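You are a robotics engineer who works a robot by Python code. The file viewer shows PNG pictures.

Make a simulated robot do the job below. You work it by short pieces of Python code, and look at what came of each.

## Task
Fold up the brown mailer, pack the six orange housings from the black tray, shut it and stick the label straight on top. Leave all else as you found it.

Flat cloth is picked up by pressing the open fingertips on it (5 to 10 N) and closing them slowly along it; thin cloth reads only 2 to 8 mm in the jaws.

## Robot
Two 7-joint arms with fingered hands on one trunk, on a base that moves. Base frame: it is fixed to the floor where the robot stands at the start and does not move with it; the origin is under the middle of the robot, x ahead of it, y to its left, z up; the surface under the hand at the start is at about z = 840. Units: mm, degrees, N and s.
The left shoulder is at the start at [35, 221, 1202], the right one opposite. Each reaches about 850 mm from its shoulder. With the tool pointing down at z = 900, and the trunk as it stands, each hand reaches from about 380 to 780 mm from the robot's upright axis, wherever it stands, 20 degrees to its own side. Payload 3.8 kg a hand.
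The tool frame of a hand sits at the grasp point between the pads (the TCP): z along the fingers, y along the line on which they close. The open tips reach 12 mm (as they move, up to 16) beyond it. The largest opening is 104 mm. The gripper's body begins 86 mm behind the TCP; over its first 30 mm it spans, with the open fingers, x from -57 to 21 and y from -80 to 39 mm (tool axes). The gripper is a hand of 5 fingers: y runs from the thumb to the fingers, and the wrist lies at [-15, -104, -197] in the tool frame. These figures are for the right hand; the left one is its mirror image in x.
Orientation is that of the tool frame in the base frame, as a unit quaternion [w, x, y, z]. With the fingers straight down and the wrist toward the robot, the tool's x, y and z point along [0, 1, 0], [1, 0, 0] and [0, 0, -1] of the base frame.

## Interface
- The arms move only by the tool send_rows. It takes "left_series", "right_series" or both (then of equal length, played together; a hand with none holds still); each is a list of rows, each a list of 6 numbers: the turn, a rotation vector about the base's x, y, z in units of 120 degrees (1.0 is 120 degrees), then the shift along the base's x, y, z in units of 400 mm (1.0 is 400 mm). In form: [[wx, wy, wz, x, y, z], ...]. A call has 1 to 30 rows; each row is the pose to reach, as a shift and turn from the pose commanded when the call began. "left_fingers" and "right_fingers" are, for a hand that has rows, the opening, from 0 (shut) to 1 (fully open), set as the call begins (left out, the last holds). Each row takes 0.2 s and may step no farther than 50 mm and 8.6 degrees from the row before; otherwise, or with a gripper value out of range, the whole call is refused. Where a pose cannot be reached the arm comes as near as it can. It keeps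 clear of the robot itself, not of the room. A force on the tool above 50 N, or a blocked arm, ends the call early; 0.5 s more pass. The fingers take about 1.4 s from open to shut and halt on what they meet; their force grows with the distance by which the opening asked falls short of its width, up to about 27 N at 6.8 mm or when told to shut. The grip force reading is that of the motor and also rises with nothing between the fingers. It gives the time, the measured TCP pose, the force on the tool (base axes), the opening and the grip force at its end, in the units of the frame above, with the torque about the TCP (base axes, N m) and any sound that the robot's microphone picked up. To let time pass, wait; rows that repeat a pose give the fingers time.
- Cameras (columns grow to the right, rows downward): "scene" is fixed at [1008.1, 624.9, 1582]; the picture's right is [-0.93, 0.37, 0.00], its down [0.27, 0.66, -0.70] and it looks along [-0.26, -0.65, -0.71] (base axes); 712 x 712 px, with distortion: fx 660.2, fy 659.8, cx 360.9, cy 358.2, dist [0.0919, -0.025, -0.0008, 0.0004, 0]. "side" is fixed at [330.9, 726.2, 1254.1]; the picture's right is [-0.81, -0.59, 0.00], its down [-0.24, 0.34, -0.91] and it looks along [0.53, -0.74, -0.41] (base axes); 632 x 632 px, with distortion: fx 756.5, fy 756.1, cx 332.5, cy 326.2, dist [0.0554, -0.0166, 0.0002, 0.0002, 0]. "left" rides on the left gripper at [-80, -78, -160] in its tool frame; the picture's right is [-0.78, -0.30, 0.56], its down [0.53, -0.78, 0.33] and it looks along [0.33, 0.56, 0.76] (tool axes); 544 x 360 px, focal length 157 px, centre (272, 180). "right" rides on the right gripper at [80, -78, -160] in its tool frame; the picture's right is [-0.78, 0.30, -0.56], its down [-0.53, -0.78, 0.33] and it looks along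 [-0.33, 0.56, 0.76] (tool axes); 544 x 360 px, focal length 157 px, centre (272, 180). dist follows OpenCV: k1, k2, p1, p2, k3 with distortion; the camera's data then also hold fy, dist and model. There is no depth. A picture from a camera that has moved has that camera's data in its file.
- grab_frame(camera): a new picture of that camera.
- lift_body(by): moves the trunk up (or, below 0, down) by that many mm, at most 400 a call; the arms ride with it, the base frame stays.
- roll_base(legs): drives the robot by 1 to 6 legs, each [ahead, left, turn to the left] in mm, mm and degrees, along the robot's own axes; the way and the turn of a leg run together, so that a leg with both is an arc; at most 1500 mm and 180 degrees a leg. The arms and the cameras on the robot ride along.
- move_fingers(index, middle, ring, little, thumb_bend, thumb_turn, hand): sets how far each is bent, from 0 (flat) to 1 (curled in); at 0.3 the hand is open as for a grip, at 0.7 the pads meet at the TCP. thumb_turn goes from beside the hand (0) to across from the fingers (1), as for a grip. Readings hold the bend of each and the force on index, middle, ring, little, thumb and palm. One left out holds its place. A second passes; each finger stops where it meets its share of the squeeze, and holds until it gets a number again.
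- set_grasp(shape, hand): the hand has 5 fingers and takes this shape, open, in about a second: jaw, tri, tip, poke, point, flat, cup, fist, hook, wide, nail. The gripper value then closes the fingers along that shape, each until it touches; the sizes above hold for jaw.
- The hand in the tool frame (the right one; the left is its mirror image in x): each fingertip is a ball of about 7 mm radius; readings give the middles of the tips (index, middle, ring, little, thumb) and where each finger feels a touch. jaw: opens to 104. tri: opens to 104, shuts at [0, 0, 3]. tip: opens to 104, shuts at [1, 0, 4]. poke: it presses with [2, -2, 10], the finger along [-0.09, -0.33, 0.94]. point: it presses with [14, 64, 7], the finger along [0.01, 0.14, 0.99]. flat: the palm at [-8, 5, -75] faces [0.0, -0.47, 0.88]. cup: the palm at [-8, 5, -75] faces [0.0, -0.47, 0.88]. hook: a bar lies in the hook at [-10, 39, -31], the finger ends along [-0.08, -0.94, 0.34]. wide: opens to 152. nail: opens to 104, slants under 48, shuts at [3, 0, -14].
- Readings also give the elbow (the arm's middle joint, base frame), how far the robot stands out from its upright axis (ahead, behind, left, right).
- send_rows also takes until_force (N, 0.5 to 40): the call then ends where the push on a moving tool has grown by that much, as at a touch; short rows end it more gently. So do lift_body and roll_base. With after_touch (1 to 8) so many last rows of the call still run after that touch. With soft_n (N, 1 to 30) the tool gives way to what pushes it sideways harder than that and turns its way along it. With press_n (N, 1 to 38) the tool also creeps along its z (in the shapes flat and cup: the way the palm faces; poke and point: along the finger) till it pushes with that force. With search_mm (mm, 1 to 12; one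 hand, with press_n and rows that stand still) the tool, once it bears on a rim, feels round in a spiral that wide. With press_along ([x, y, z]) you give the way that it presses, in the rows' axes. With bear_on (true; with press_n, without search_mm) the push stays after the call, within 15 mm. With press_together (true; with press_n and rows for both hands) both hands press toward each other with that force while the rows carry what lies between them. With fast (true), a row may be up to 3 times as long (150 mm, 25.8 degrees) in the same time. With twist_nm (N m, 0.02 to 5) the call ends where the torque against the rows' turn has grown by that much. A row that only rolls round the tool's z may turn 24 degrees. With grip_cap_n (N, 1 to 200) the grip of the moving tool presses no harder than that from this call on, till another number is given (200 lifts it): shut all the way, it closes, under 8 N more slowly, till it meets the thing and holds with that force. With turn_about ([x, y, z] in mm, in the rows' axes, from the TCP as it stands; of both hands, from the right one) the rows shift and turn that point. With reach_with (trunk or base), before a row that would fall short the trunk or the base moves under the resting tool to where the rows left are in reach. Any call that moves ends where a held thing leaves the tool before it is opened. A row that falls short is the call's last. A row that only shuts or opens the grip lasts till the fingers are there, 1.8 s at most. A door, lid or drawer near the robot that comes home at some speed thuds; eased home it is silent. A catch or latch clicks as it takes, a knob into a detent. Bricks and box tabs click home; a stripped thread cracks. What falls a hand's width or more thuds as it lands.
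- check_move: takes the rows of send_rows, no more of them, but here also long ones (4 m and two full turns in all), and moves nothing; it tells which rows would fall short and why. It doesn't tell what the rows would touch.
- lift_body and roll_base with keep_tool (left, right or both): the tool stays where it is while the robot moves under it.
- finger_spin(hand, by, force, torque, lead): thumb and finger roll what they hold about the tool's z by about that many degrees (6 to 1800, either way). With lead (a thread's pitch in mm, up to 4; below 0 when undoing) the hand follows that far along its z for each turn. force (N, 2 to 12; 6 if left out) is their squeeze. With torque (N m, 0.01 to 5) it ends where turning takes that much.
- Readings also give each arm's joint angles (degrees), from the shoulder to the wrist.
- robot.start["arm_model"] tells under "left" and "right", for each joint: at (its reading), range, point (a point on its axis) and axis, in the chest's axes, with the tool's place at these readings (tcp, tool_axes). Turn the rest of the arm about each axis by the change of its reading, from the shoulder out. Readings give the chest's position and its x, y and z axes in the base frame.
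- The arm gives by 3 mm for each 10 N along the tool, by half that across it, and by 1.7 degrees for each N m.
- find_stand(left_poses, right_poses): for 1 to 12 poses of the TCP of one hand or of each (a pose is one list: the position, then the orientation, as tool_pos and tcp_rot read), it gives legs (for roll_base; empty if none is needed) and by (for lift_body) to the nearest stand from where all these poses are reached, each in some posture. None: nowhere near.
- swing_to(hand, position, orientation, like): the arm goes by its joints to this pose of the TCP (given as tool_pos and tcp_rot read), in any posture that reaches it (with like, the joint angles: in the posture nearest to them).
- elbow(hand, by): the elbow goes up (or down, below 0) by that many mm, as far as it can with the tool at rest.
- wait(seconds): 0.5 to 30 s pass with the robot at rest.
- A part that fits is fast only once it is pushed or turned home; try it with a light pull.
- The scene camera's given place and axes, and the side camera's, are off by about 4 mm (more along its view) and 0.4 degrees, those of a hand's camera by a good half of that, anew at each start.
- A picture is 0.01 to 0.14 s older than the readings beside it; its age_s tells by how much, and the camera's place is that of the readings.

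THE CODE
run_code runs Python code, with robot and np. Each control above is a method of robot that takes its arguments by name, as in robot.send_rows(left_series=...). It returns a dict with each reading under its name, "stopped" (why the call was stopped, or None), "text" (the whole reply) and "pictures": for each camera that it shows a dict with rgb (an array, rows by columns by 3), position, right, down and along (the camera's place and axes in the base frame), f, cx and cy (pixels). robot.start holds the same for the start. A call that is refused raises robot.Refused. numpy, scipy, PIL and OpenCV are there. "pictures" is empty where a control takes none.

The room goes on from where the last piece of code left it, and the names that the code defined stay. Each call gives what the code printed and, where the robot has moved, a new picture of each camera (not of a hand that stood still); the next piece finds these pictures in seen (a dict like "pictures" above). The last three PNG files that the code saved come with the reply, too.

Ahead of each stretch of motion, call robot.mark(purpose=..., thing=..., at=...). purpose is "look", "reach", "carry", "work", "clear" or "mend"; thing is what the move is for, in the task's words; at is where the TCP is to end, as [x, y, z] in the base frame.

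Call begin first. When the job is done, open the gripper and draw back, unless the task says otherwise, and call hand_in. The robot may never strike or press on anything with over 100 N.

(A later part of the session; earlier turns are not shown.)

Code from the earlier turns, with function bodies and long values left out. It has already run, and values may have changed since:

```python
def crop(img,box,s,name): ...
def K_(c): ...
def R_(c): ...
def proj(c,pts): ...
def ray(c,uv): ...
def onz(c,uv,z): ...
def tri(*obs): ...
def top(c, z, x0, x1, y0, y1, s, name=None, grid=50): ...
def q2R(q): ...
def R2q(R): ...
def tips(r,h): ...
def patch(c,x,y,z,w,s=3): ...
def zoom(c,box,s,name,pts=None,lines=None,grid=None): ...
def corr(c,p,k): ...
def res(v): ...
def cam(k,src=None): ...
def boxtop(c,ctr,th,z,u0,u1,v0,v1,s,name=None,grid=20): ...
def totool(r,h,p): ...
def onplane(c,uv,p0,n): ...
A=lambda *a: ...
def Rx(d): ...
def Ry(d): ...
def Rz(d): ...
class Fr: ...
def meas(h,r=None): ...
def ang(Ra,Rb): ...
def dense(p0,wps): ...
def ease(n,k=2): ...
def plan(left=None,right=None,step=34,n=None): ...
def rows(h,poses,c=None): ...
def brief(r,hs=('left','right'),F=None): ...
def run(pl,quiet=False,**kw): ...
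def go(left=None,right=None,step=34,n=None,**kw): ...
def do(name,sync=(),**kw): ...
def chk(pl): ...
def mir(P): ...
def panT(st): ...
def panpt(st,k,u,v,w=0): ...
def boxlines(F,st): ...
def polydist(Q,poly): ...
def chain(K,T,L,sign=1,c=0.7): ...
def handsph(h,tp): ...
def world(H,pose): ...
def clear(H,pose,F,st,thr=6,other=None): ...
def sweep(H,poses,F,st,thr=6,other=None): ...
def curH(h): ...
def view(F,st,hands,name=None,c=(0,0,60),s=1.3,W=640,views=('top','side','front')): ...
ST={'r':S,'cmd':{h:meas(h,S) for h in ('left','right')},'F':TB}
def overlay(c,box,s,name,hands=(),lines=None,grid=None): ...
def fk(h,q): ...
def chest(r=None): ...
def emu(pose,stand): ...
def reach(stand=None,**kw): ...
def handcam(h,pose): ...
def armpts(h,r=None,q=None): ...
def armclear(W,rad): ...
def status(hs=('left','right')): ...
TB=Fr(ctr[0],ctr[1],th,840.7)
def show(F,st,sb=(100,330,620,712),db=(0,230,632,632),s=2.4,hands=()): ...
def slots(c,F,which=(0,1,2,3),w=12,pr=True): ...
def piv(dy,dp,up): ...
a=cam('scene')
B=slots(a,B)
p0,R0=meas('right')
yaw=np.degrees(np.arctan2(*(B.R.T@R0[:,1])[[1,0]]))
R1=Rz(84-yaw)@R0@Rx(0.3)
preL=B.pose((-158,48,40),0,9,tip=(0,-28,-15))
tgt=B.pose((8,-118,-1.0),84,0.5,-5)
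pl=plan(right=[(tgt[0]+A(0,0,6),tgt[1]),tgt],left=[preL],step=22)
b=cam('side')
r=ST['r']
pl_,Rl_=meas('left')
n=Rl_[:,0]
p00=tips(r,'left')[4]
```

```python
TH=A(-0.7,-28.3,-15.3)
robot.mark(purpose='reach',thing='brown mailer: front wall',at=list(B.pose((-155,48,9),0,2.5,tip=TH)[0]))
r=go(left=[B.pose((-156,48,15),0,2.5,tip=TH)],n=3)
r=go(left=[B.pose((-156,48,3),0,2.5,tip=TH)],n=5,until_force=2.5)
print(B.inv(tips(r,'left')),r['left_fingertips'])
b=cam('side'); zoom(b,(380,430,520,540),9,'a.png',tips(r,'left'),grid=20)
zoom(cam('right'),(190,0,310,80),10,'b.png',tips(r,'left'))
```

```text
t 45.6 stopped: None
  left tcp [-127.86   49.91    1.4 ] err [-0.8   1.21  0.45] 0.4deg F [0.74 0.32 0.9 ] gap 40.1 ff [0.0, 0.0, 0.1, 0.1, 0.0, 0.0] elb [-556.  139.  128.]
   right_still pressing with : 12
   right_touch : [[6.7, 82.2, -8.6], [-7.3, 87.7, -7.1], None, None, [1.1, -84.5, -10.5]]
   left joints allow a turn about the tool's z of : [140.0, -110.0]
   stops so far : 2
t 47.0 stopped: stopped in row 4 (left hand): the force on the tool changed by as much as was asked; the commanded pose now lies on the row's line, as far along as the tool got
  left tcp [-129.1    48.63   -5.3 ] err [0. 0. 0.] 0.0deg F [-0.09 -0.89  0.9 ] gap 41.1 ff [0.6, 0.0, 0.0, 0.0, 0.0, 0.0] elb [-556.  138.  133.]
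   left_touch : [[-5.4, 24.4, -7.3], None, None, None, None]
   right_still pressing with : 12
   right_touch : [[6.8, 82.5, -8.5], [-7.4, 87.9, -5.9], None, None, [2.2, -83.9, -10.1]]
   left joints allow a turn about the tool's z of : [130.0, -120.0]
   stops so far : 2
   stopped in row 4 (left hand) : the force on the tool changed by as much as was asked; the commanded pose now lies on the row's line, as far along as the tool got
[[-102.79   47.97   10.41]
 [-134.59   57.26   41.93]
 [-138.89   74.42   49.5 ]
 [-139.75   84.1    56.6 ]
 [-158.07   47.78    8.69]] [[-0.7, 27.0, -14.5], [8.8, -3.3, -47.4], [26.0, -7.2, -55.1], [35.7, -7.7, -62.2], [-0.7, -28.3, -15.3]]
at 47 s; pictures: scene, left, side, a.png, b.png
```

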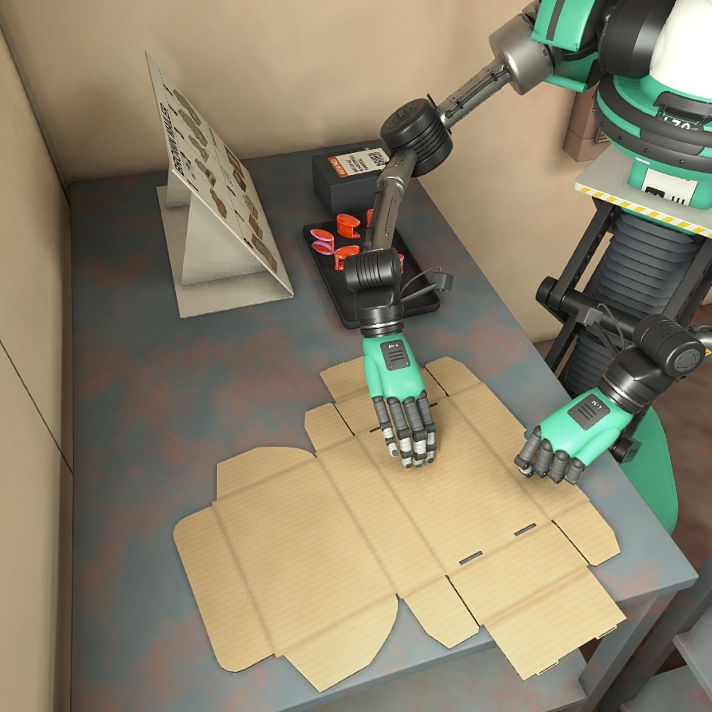

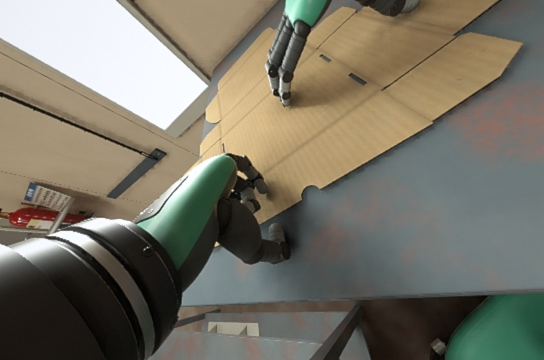

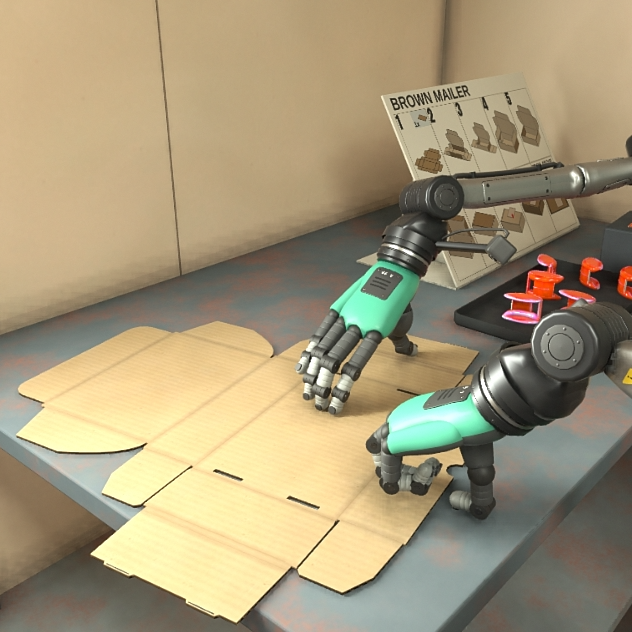

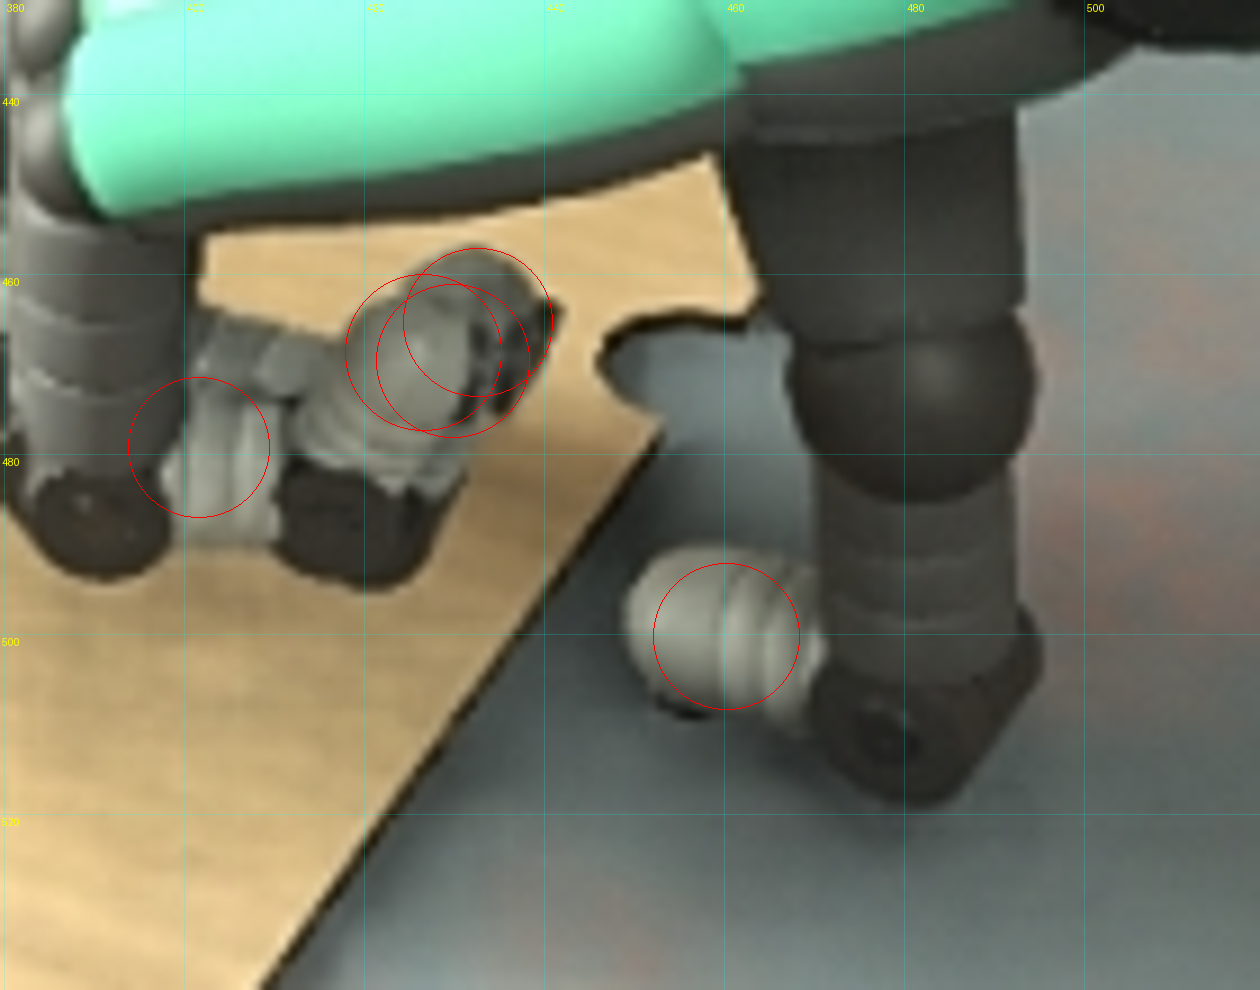

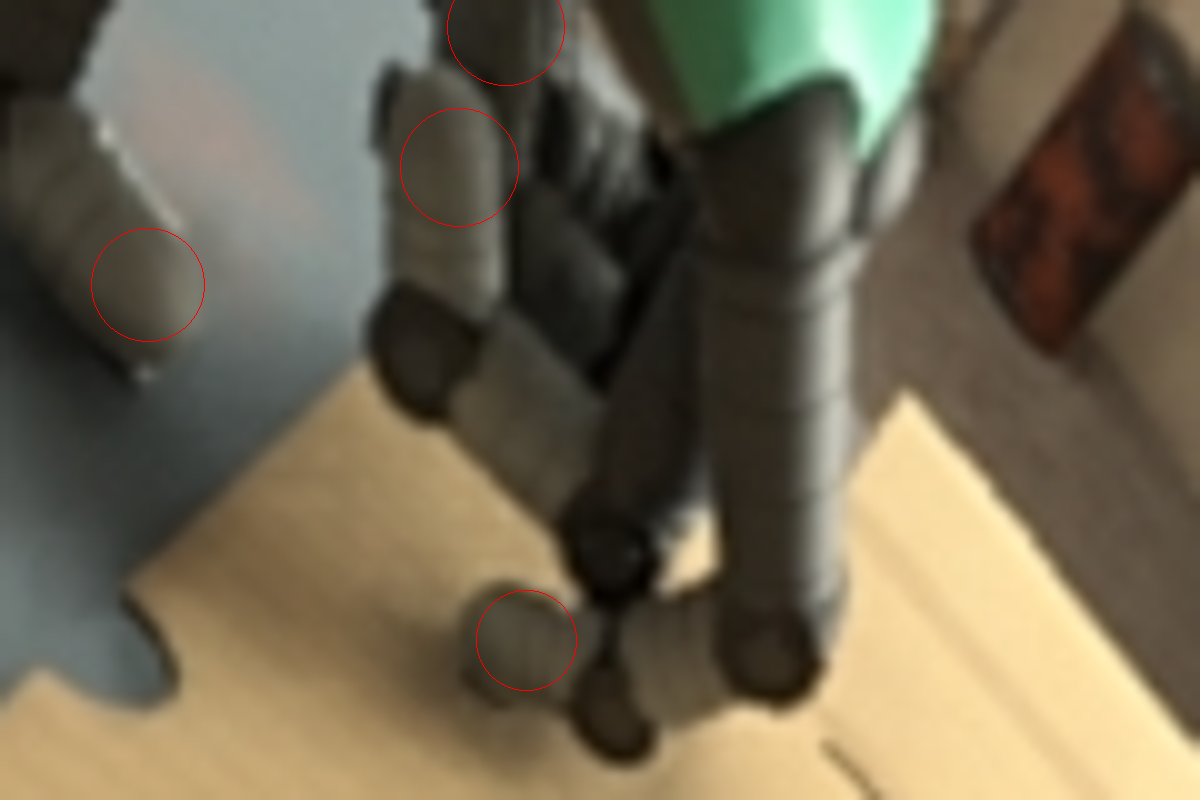

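```python
r=do('move_fingers',sync=('left',),hand='left',index=0.92); brief(r,['left']); print(r['left_fingertips'])
TH=A(r['left_fingertips'][4])
c0=B.inv(tips(r,'left')[4]); print(c0)
p=B.pose((-155,48,c0[2]+0.5),0,-5,tip=TH)
r=run({'left':[B.pose((-156,48,c0[2]+1),0,-1,tip=TH),p,p,p,p]},press_n=3,press_along=[0,0,-1])
print(B.inv(tips(r,'left')),r['left_fingertips'])
b=cam('side'); zoom(b,(380,430,520,540),9,'a.png',tips(r,'left'),grid=20)
zoom(cam('right'),(190,0,310,80),10,'b.png',tips(r,'left'))
```

```text
t 48.2 stopped: None
  left tcp [-127.96   49.92   -3.3 ] err [0. 0. 0.] 0.0deg F [-0.2   0.02  4.2 ] gap 35.0 ff [3.6, 0.1, 0.1, 0.0, 0.0, 0.0] elb [-555.  137.  129.]
   left_mean force : [1.1, 0.62, 3.2]
   left_touch : [[-8.8, 18.4, -3.9], None, None, None, None]
   right_mean force : [-0.76, -0.38, 11.95]
   right_still pressing with : 12
   right_touch : [[7.6, 83.1, -7.8], [-7.0, 87.4, -7.0], None, None, [1.0, -84.0, -10.0]]
   stops so far : 2
[[-5.0, 22.0, -12.0], [8.8, -3.3, -47.4], [26.0, -7.2, -55.1], [35.7, -7.7, -62.2], [-0.7, -28.3, -15.3]]
[-157.     49.04   10.53]
t 49.7 stopped: None
  left tcp [-128.37   48.85   -1.1 ] err [0. 0. 0.] 0.0deg F [1.54 1.24 6.2 ] gap 34.0 ff [4.6, 0.0, 0.0, 0.1, 0.0, 0.0] elb [-528.  133.  137.]
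   left_mean force : [1.43, 2.02, 5.89]
   left_touch : [[-7.2, 19.5, -5.6], None, None, None, None]
   right_mean force : [-1.44, -0.59, 11.91]
   right_still pressing with : 12
   right_touch : [None, [-6.9, 86.9, -6.2], None, None, [-0.3, -83.9, -9.8]]
   left joints allow a turn about the tool's z of : [100.0, -110.0]
   stops so far : 2
[[-106.18   43.88    9.59]
 [-127.62   58.11   46.32]
 [-130.87   75.38   54.16]
 [-130.77   85.15   61.18]
 [-155.26   48.3    16.57]] [[-5.1, 21.2, -12.5], [8.8, -3.3, -47.4], [26.0, -7.2, -55.1], [35.7, -7.7, -62.2], [-0.7, -28.3, -15.3]]
at 50 s; pictures: scene, left, side, a.png, b.png
```

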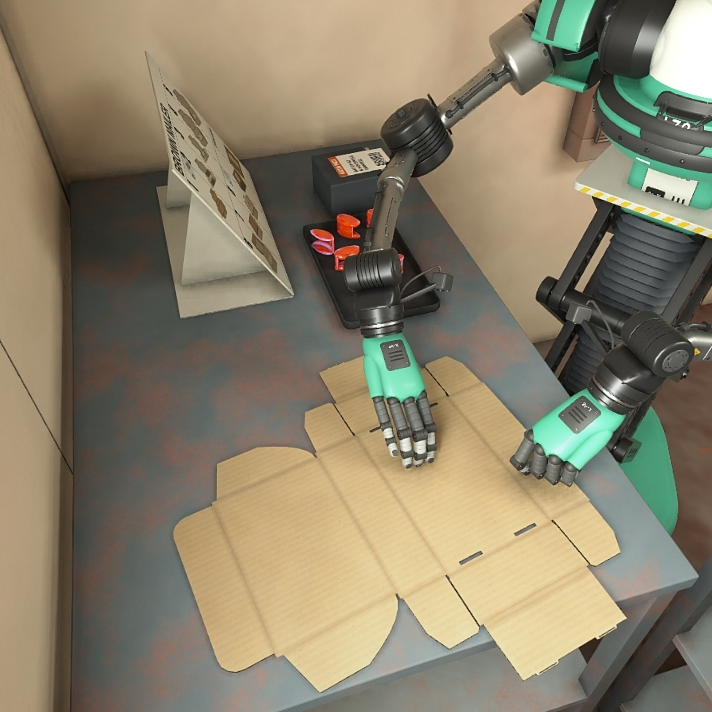

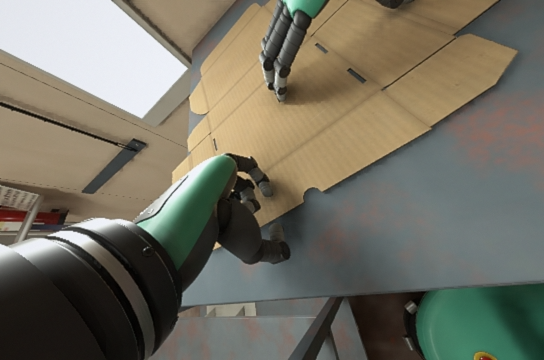

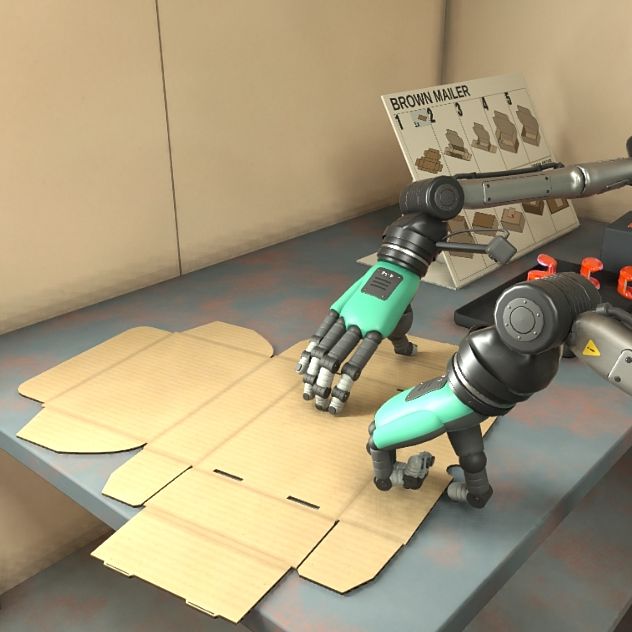

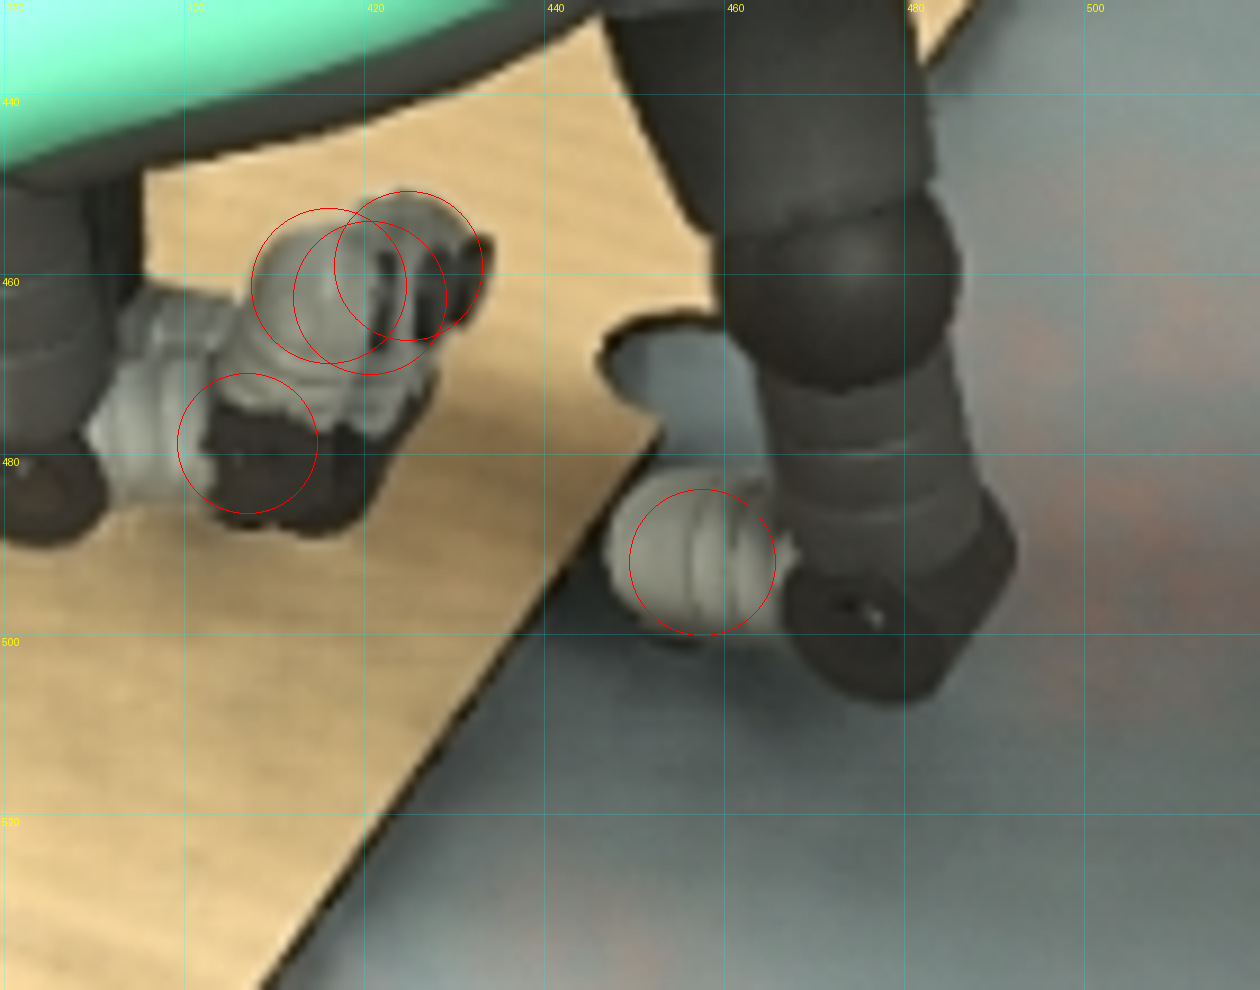

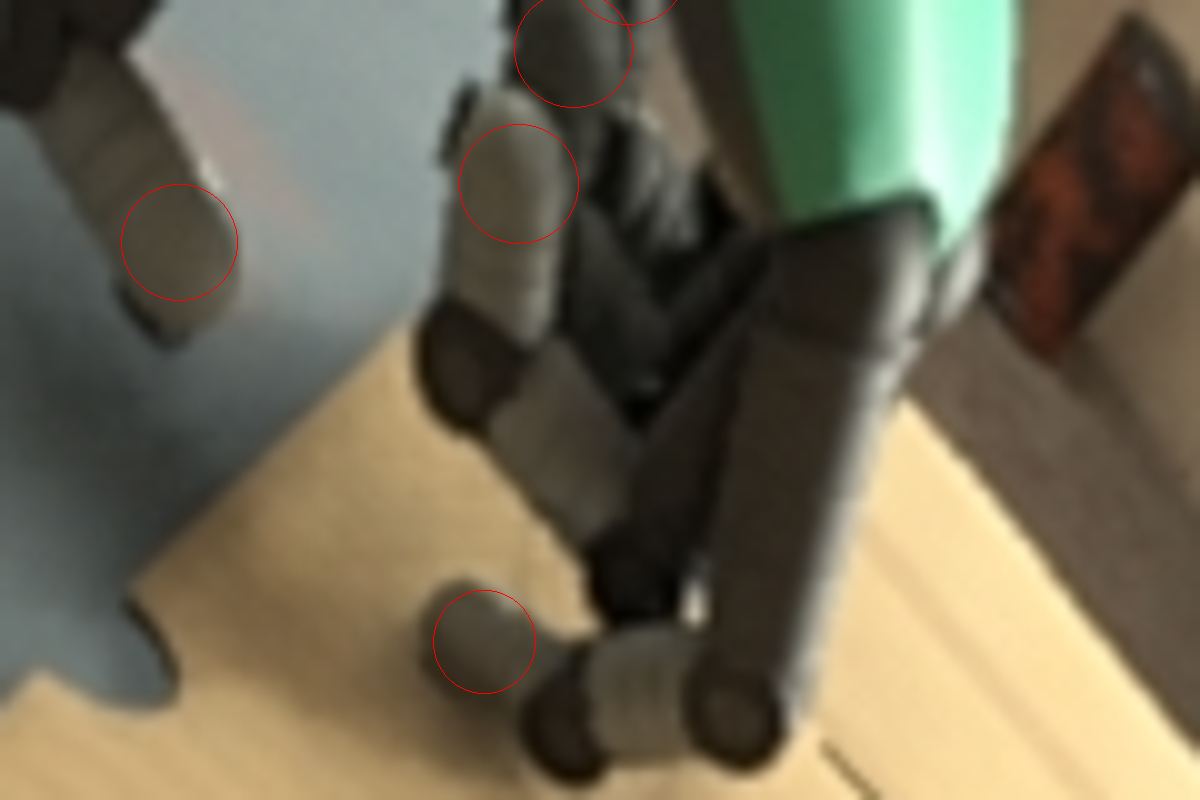

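```python
robot.mark(purpose='mend',thing='brown mailer: front wall, free the index',at=list(B.pose((-155,48,32),0,-5,tip=TH)[0]))
r=go(left=[B.pose((-155,48,36),0,-5,tip=TH)],n=3); print(r['left_fingertips'])
if r['left_fingertips'][0][2]>-30:
    r=do('move_fingers',hand='left',index=0.92); print(r['left_fingertips'])
ST['cmd']['left']=meas('left')
if r['left_fingertips'][0][2]<-30:
    TH=A(r['left_fingertips'][4])
    robot.mark(purpose='reach',thing='brown mailer: front wall',at=list(B.pose((-153,48,9),0,-6,tip=TH)[0]))
    r=go(left=[B.pose((-154,48,11.5),0,-6,tip=TH)],n=3)
    r=run({'left':[ST['cmd']['left']]*5},press_n=3,press_along=[0,0,-1])
    print(B.inv(tips(r,'left')),r['left_fingertips'])
b=cam('side'); zoom(b,(380,430,520,540),9,'a.png',tips(r,'left'),grid=20)
zoom(cam('right'),(190,0,310,80),10,'b.png',tips(r,'left'))
```

```text
t 50.8 stopped: None
  left tcp [-129.19   48.74   13.9 ] err [-1.05  0.04 -4.39] 0.4deg F [-0.98  0.2   0.  ] gap 34.6 ff [0.1, 0.0, 0.0, 0.0, 0.0, 0.1] elb [-522.  139.  146.]
   right_still pressing with : 12
   right_touch : [None, [-8.0, 87.2, -6.0], None, None, [0.5, -84.2, -11.1]]
   left joints allow a turn about the tool's z of : [110.0, -100.0]
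   stops so far : 2
[[-5.1, 21.5, -11.6], [8.8, -3.3, -47.4], [26.0, -7.2, -55.1], [35.7, -7.7, -62.2], [-0.7, -28.3, -15.3]]
[[-5.1, -10.0, -34.5], [8.8, -3.3, -47.4], [26.0, -7.2, -55.1], [35.7, -7.7, -62.2], [-0.7, -28.3, -15.3]]
t 53.1 stopped: None
  left tcp [-128.14   49.13   -5.5 ] err [-0.69  0.43  1.17] 0.3deg F [0.66 0.53 0.7 ] gap 15.3 ff [0.0, 0.0, 0.0, 0.0, 0.1, 0.0] elb [-525.  134.  140.]
   right_still pressing with : 12
   right_touch : [None, [-7.2, 86.9, -6.9], None, None, [0.4, -84.1, -10.6]]
   left joints allow a turn about the tool's z of : [100.0, -130.0]
   stops so far : 2
t 54.4 stopped: None
  left tcp [-127.24   48.13   -9.3 ] err [0. 0. 0.] 0.0deg F [ 0.47 -0.35  2.5 ] gap 15.3 ff [0.1, 0.1, 0.0, 0.1, 3.1, 0.0] elb [-527.  130.  138.]
   left_mean force : [0.06, 0.13, 1.15]
   left_touch : [None, None, None, None, [2.0, -21.6, -7.4]]
   right_mean force : [-1.61, -0.68, 12.01]
   right_still pressing with : 12
   right_touch : [None, [-6.7, 87.3, -6.0], None, None, [-0.2, -84.3, -9.9]]
   left joints allow a turn about the tool's z of : [100.0, -130.0]
   stops so far : 2
[[-137.74   44.05   35.16]
 [-125.78   56.75   38.23]
 [-128.9    73.91   46.35]
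 [-128.69   83.59   53.5 ]
 [-153.11   46.45    8.27]] [[-3.9, -14.9, -43.2], [8.8, -3.3, -47.4], [26.0, -7.2, -55.1], [35.7, -7.7, -62.2], [-1.6, -27.5, -14.9]]
at 54 s; pictures: scene, left, side, a.png, b.png
```

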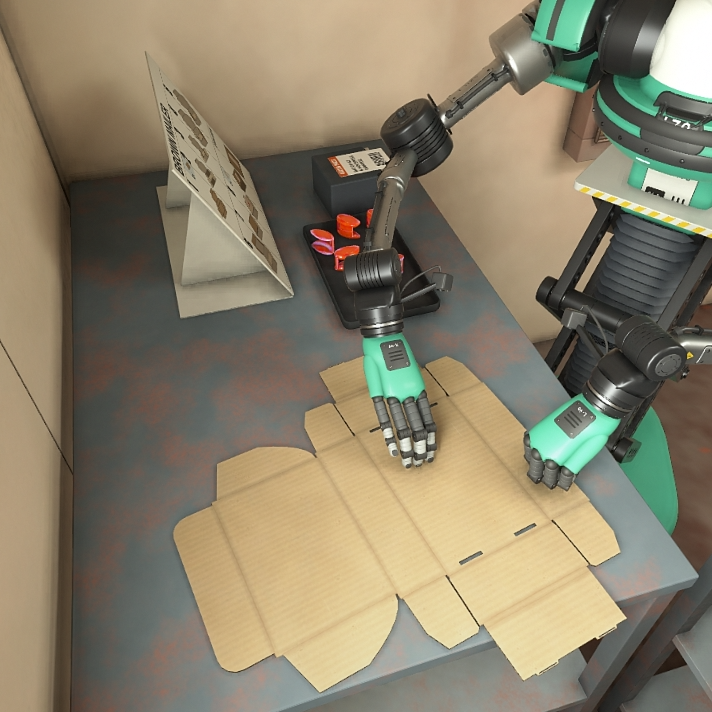

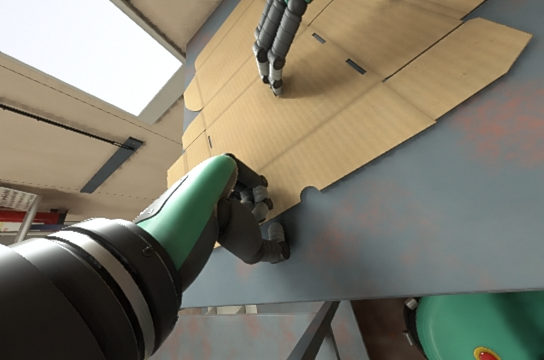

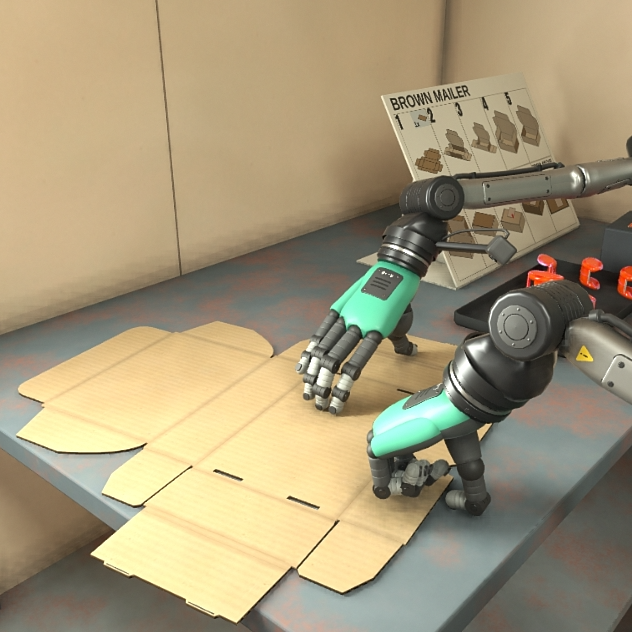

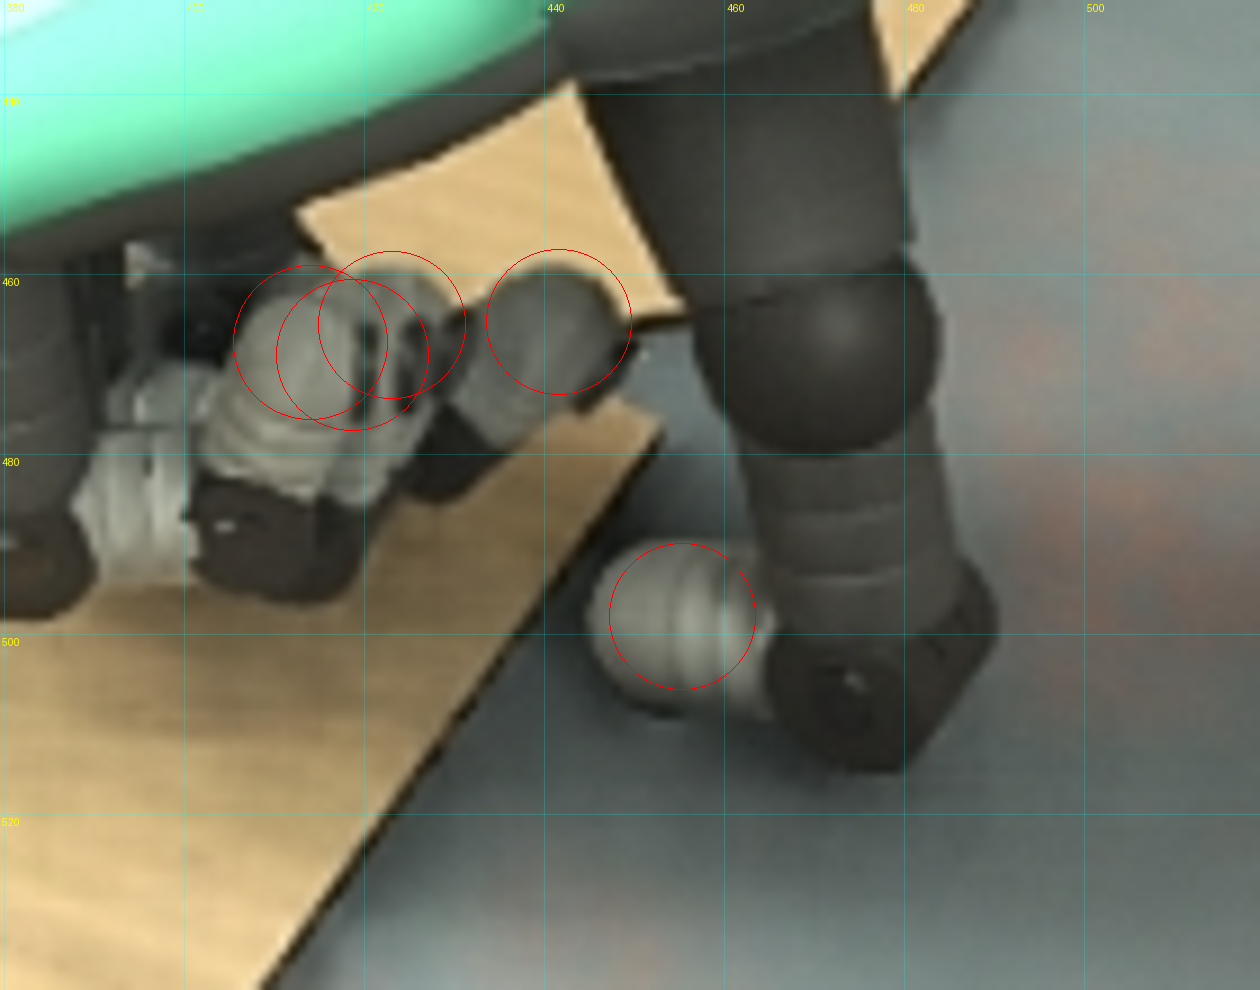

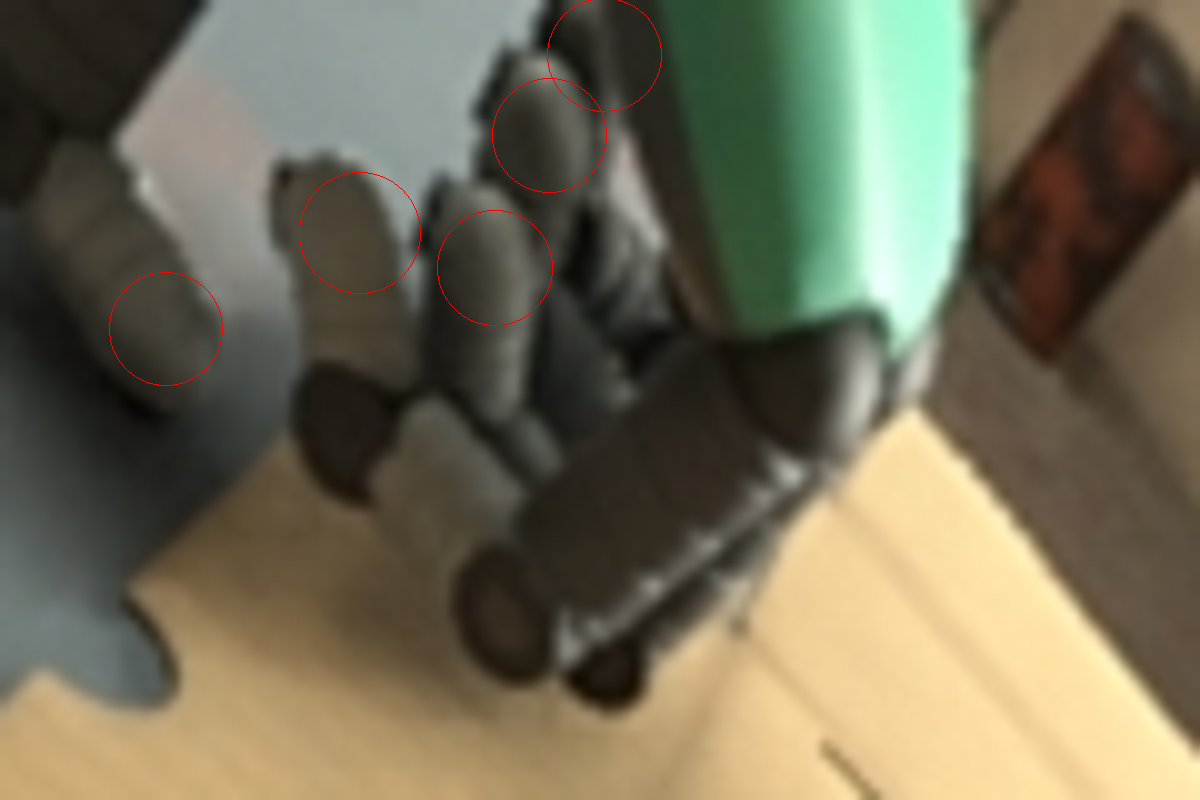

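```python
p0,R0=ST['cmd']['left']; fw=B.R[:,0]
robot.mark(purpose='work',thing='brown mailer: slip the nail under the front wall',at=list(p0+fw*12))
r=run({'left':[(p0+fw*d,R0) for d in (3,6,8,10,12)]},press_n=3,press_along=[0,0,-1],until_force=6)
print(B.inv(tips(r,'left')),r['left_fingertips'][4])
b=cam('side'); zoom(b,(330,430,500,600),7,'a.png',tips(r,'left'),lines=boxlines(B,{}))
zoom(cam('left'),(230,150,380,280),8,'b.png')
```

```text
t 55.8 stopped: None
  left tcp [-115.57   47.3   -10.6 ] err [0. 0. 0.] 0.0deg F [-2.85 -0.3   4.2 ] gap 15.8 ff [0.0, 0.0, 0.1, 0.1, 4.9, 0.0] elb [-514.  129.  139.]
   left_touch : [None, None, None, None, [1.1, -22.0, -8.9]]
   right_still pressing with : 12
   right_touch : [None, [-7.5, 86.9, -6.0], None, None, [0.2, -84.4, -10.1]]
   left joints allow a turn about the tool's z of : [90.0, -120.0]
   stops so far : 2
[[-125.94   43.21   33.89]
 [-113.97   55.9    36.92]
 [-117.06   73.07   45.05]
 [-116.83   82.74   52.21]
 [-142.03   46.62    6.61]] [-0.6, -28.1, -14.4]
at 56 s; pictures: scene, left, side, a.png, b.png
```

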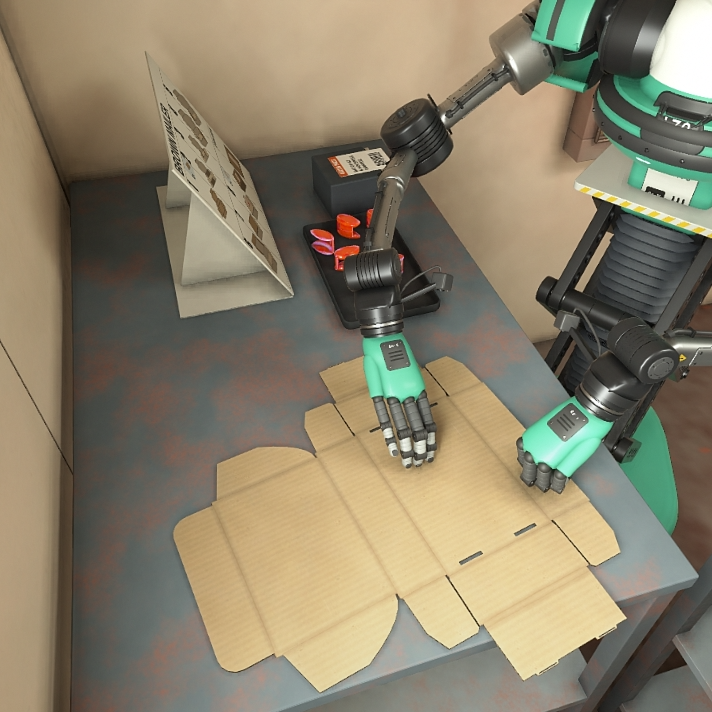

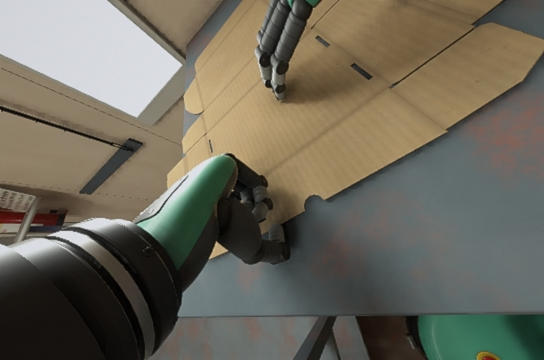

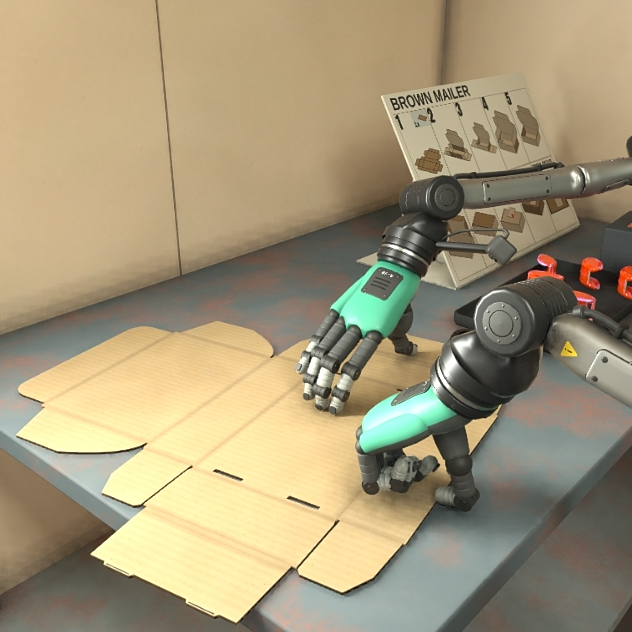

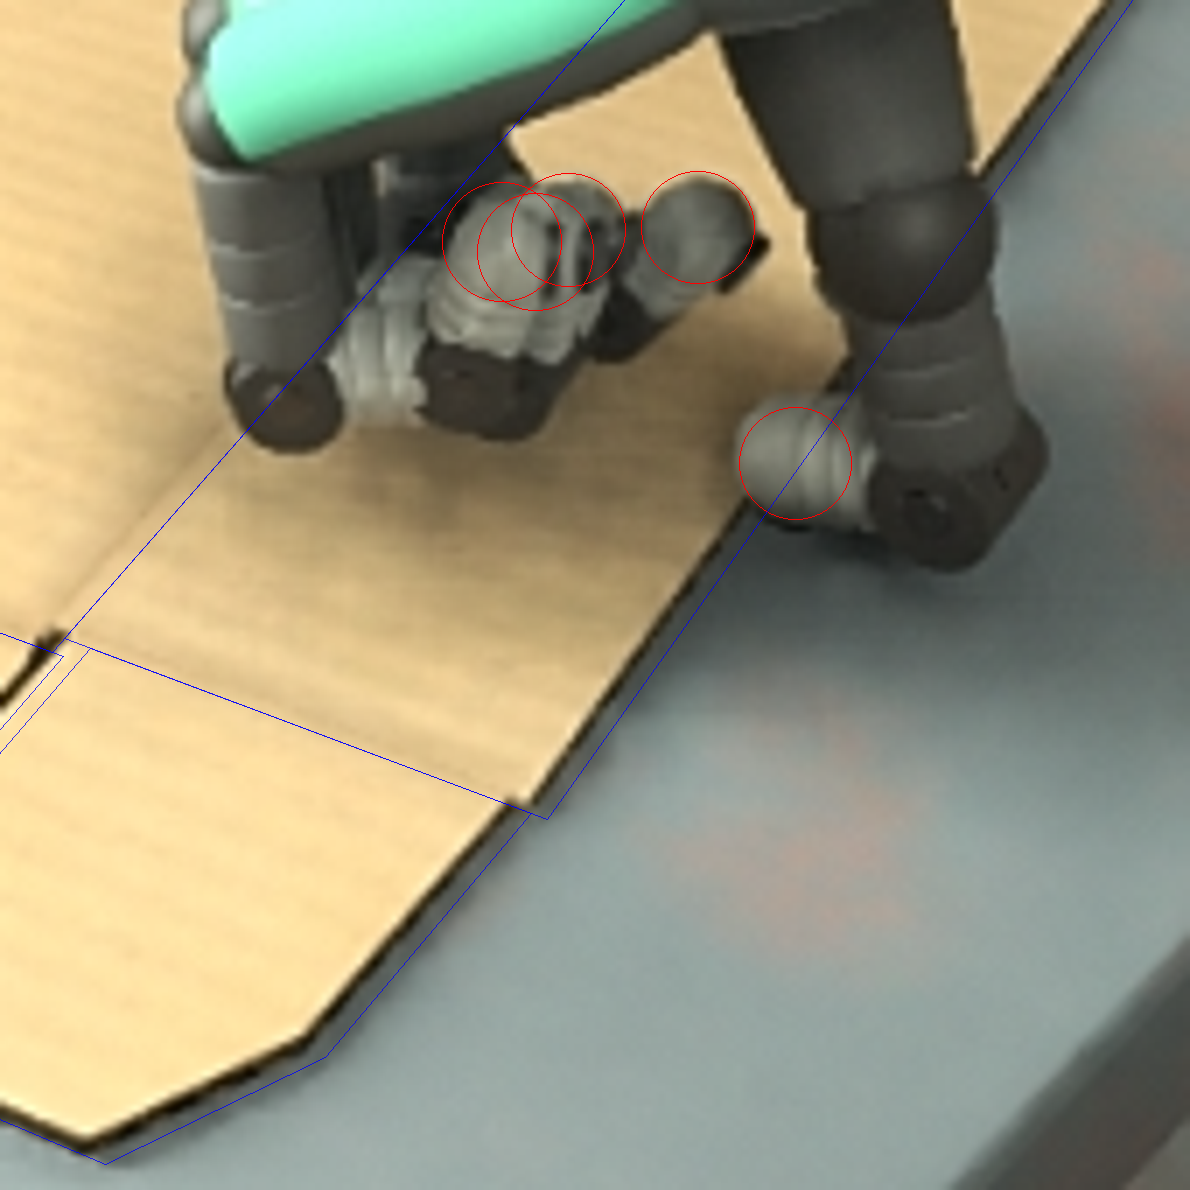

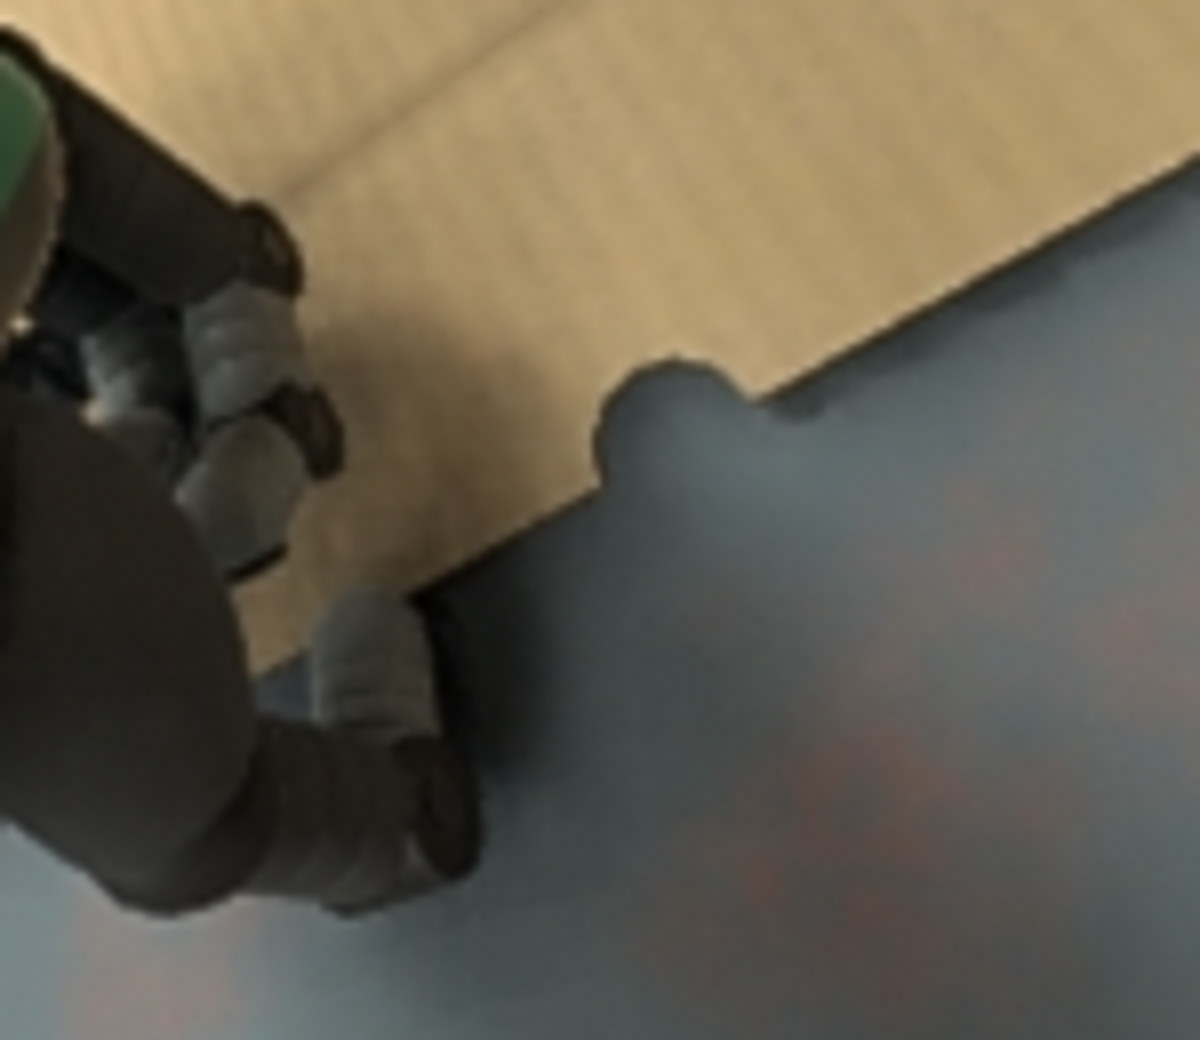

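```python
p0,R0=ST['cmd']['left']
r=run({'left':[(p0+fw*d,R0) for d in (2,4,5)]},press_n=3,press_along=[0,0,-1],until_force=5)
print(B.inv(tips(r,'left'))[4],r['left_fingertips'][4])
b=cam('side'); zoom(b,(330,430,500,600),7,'a.png',tips(r,'left'),lines=boxlines(B,{}))
```

```text
t 56.9 stopped: None
  left tcp [-111.77   49.    -11.3 ] err [0. 0. 0.] 0.0deg F [-4.55  1.69  2.5 ] gap 16.4 ff [0.0, 0.1, 0.1, 0.0, 5.6, 0.0] elb [-508.  126.  142.]
   left_touch : [None, None, None, None, [-0.7, -23.1, -8.7]]
   right_still pressing with : 12
   right_touch : [None, [-8.0, 86.6, -6.3], None, None, [1.1, -83.8, -9.6]]
   left joints allow a turn about the tool's z of : [90.0, -120.0]
   stops so far : 2
[-139.4    48.02    5.92] [-0.9, -29.3, -14.2]
at 57 s; pictures: scene, left, side, a.png
```

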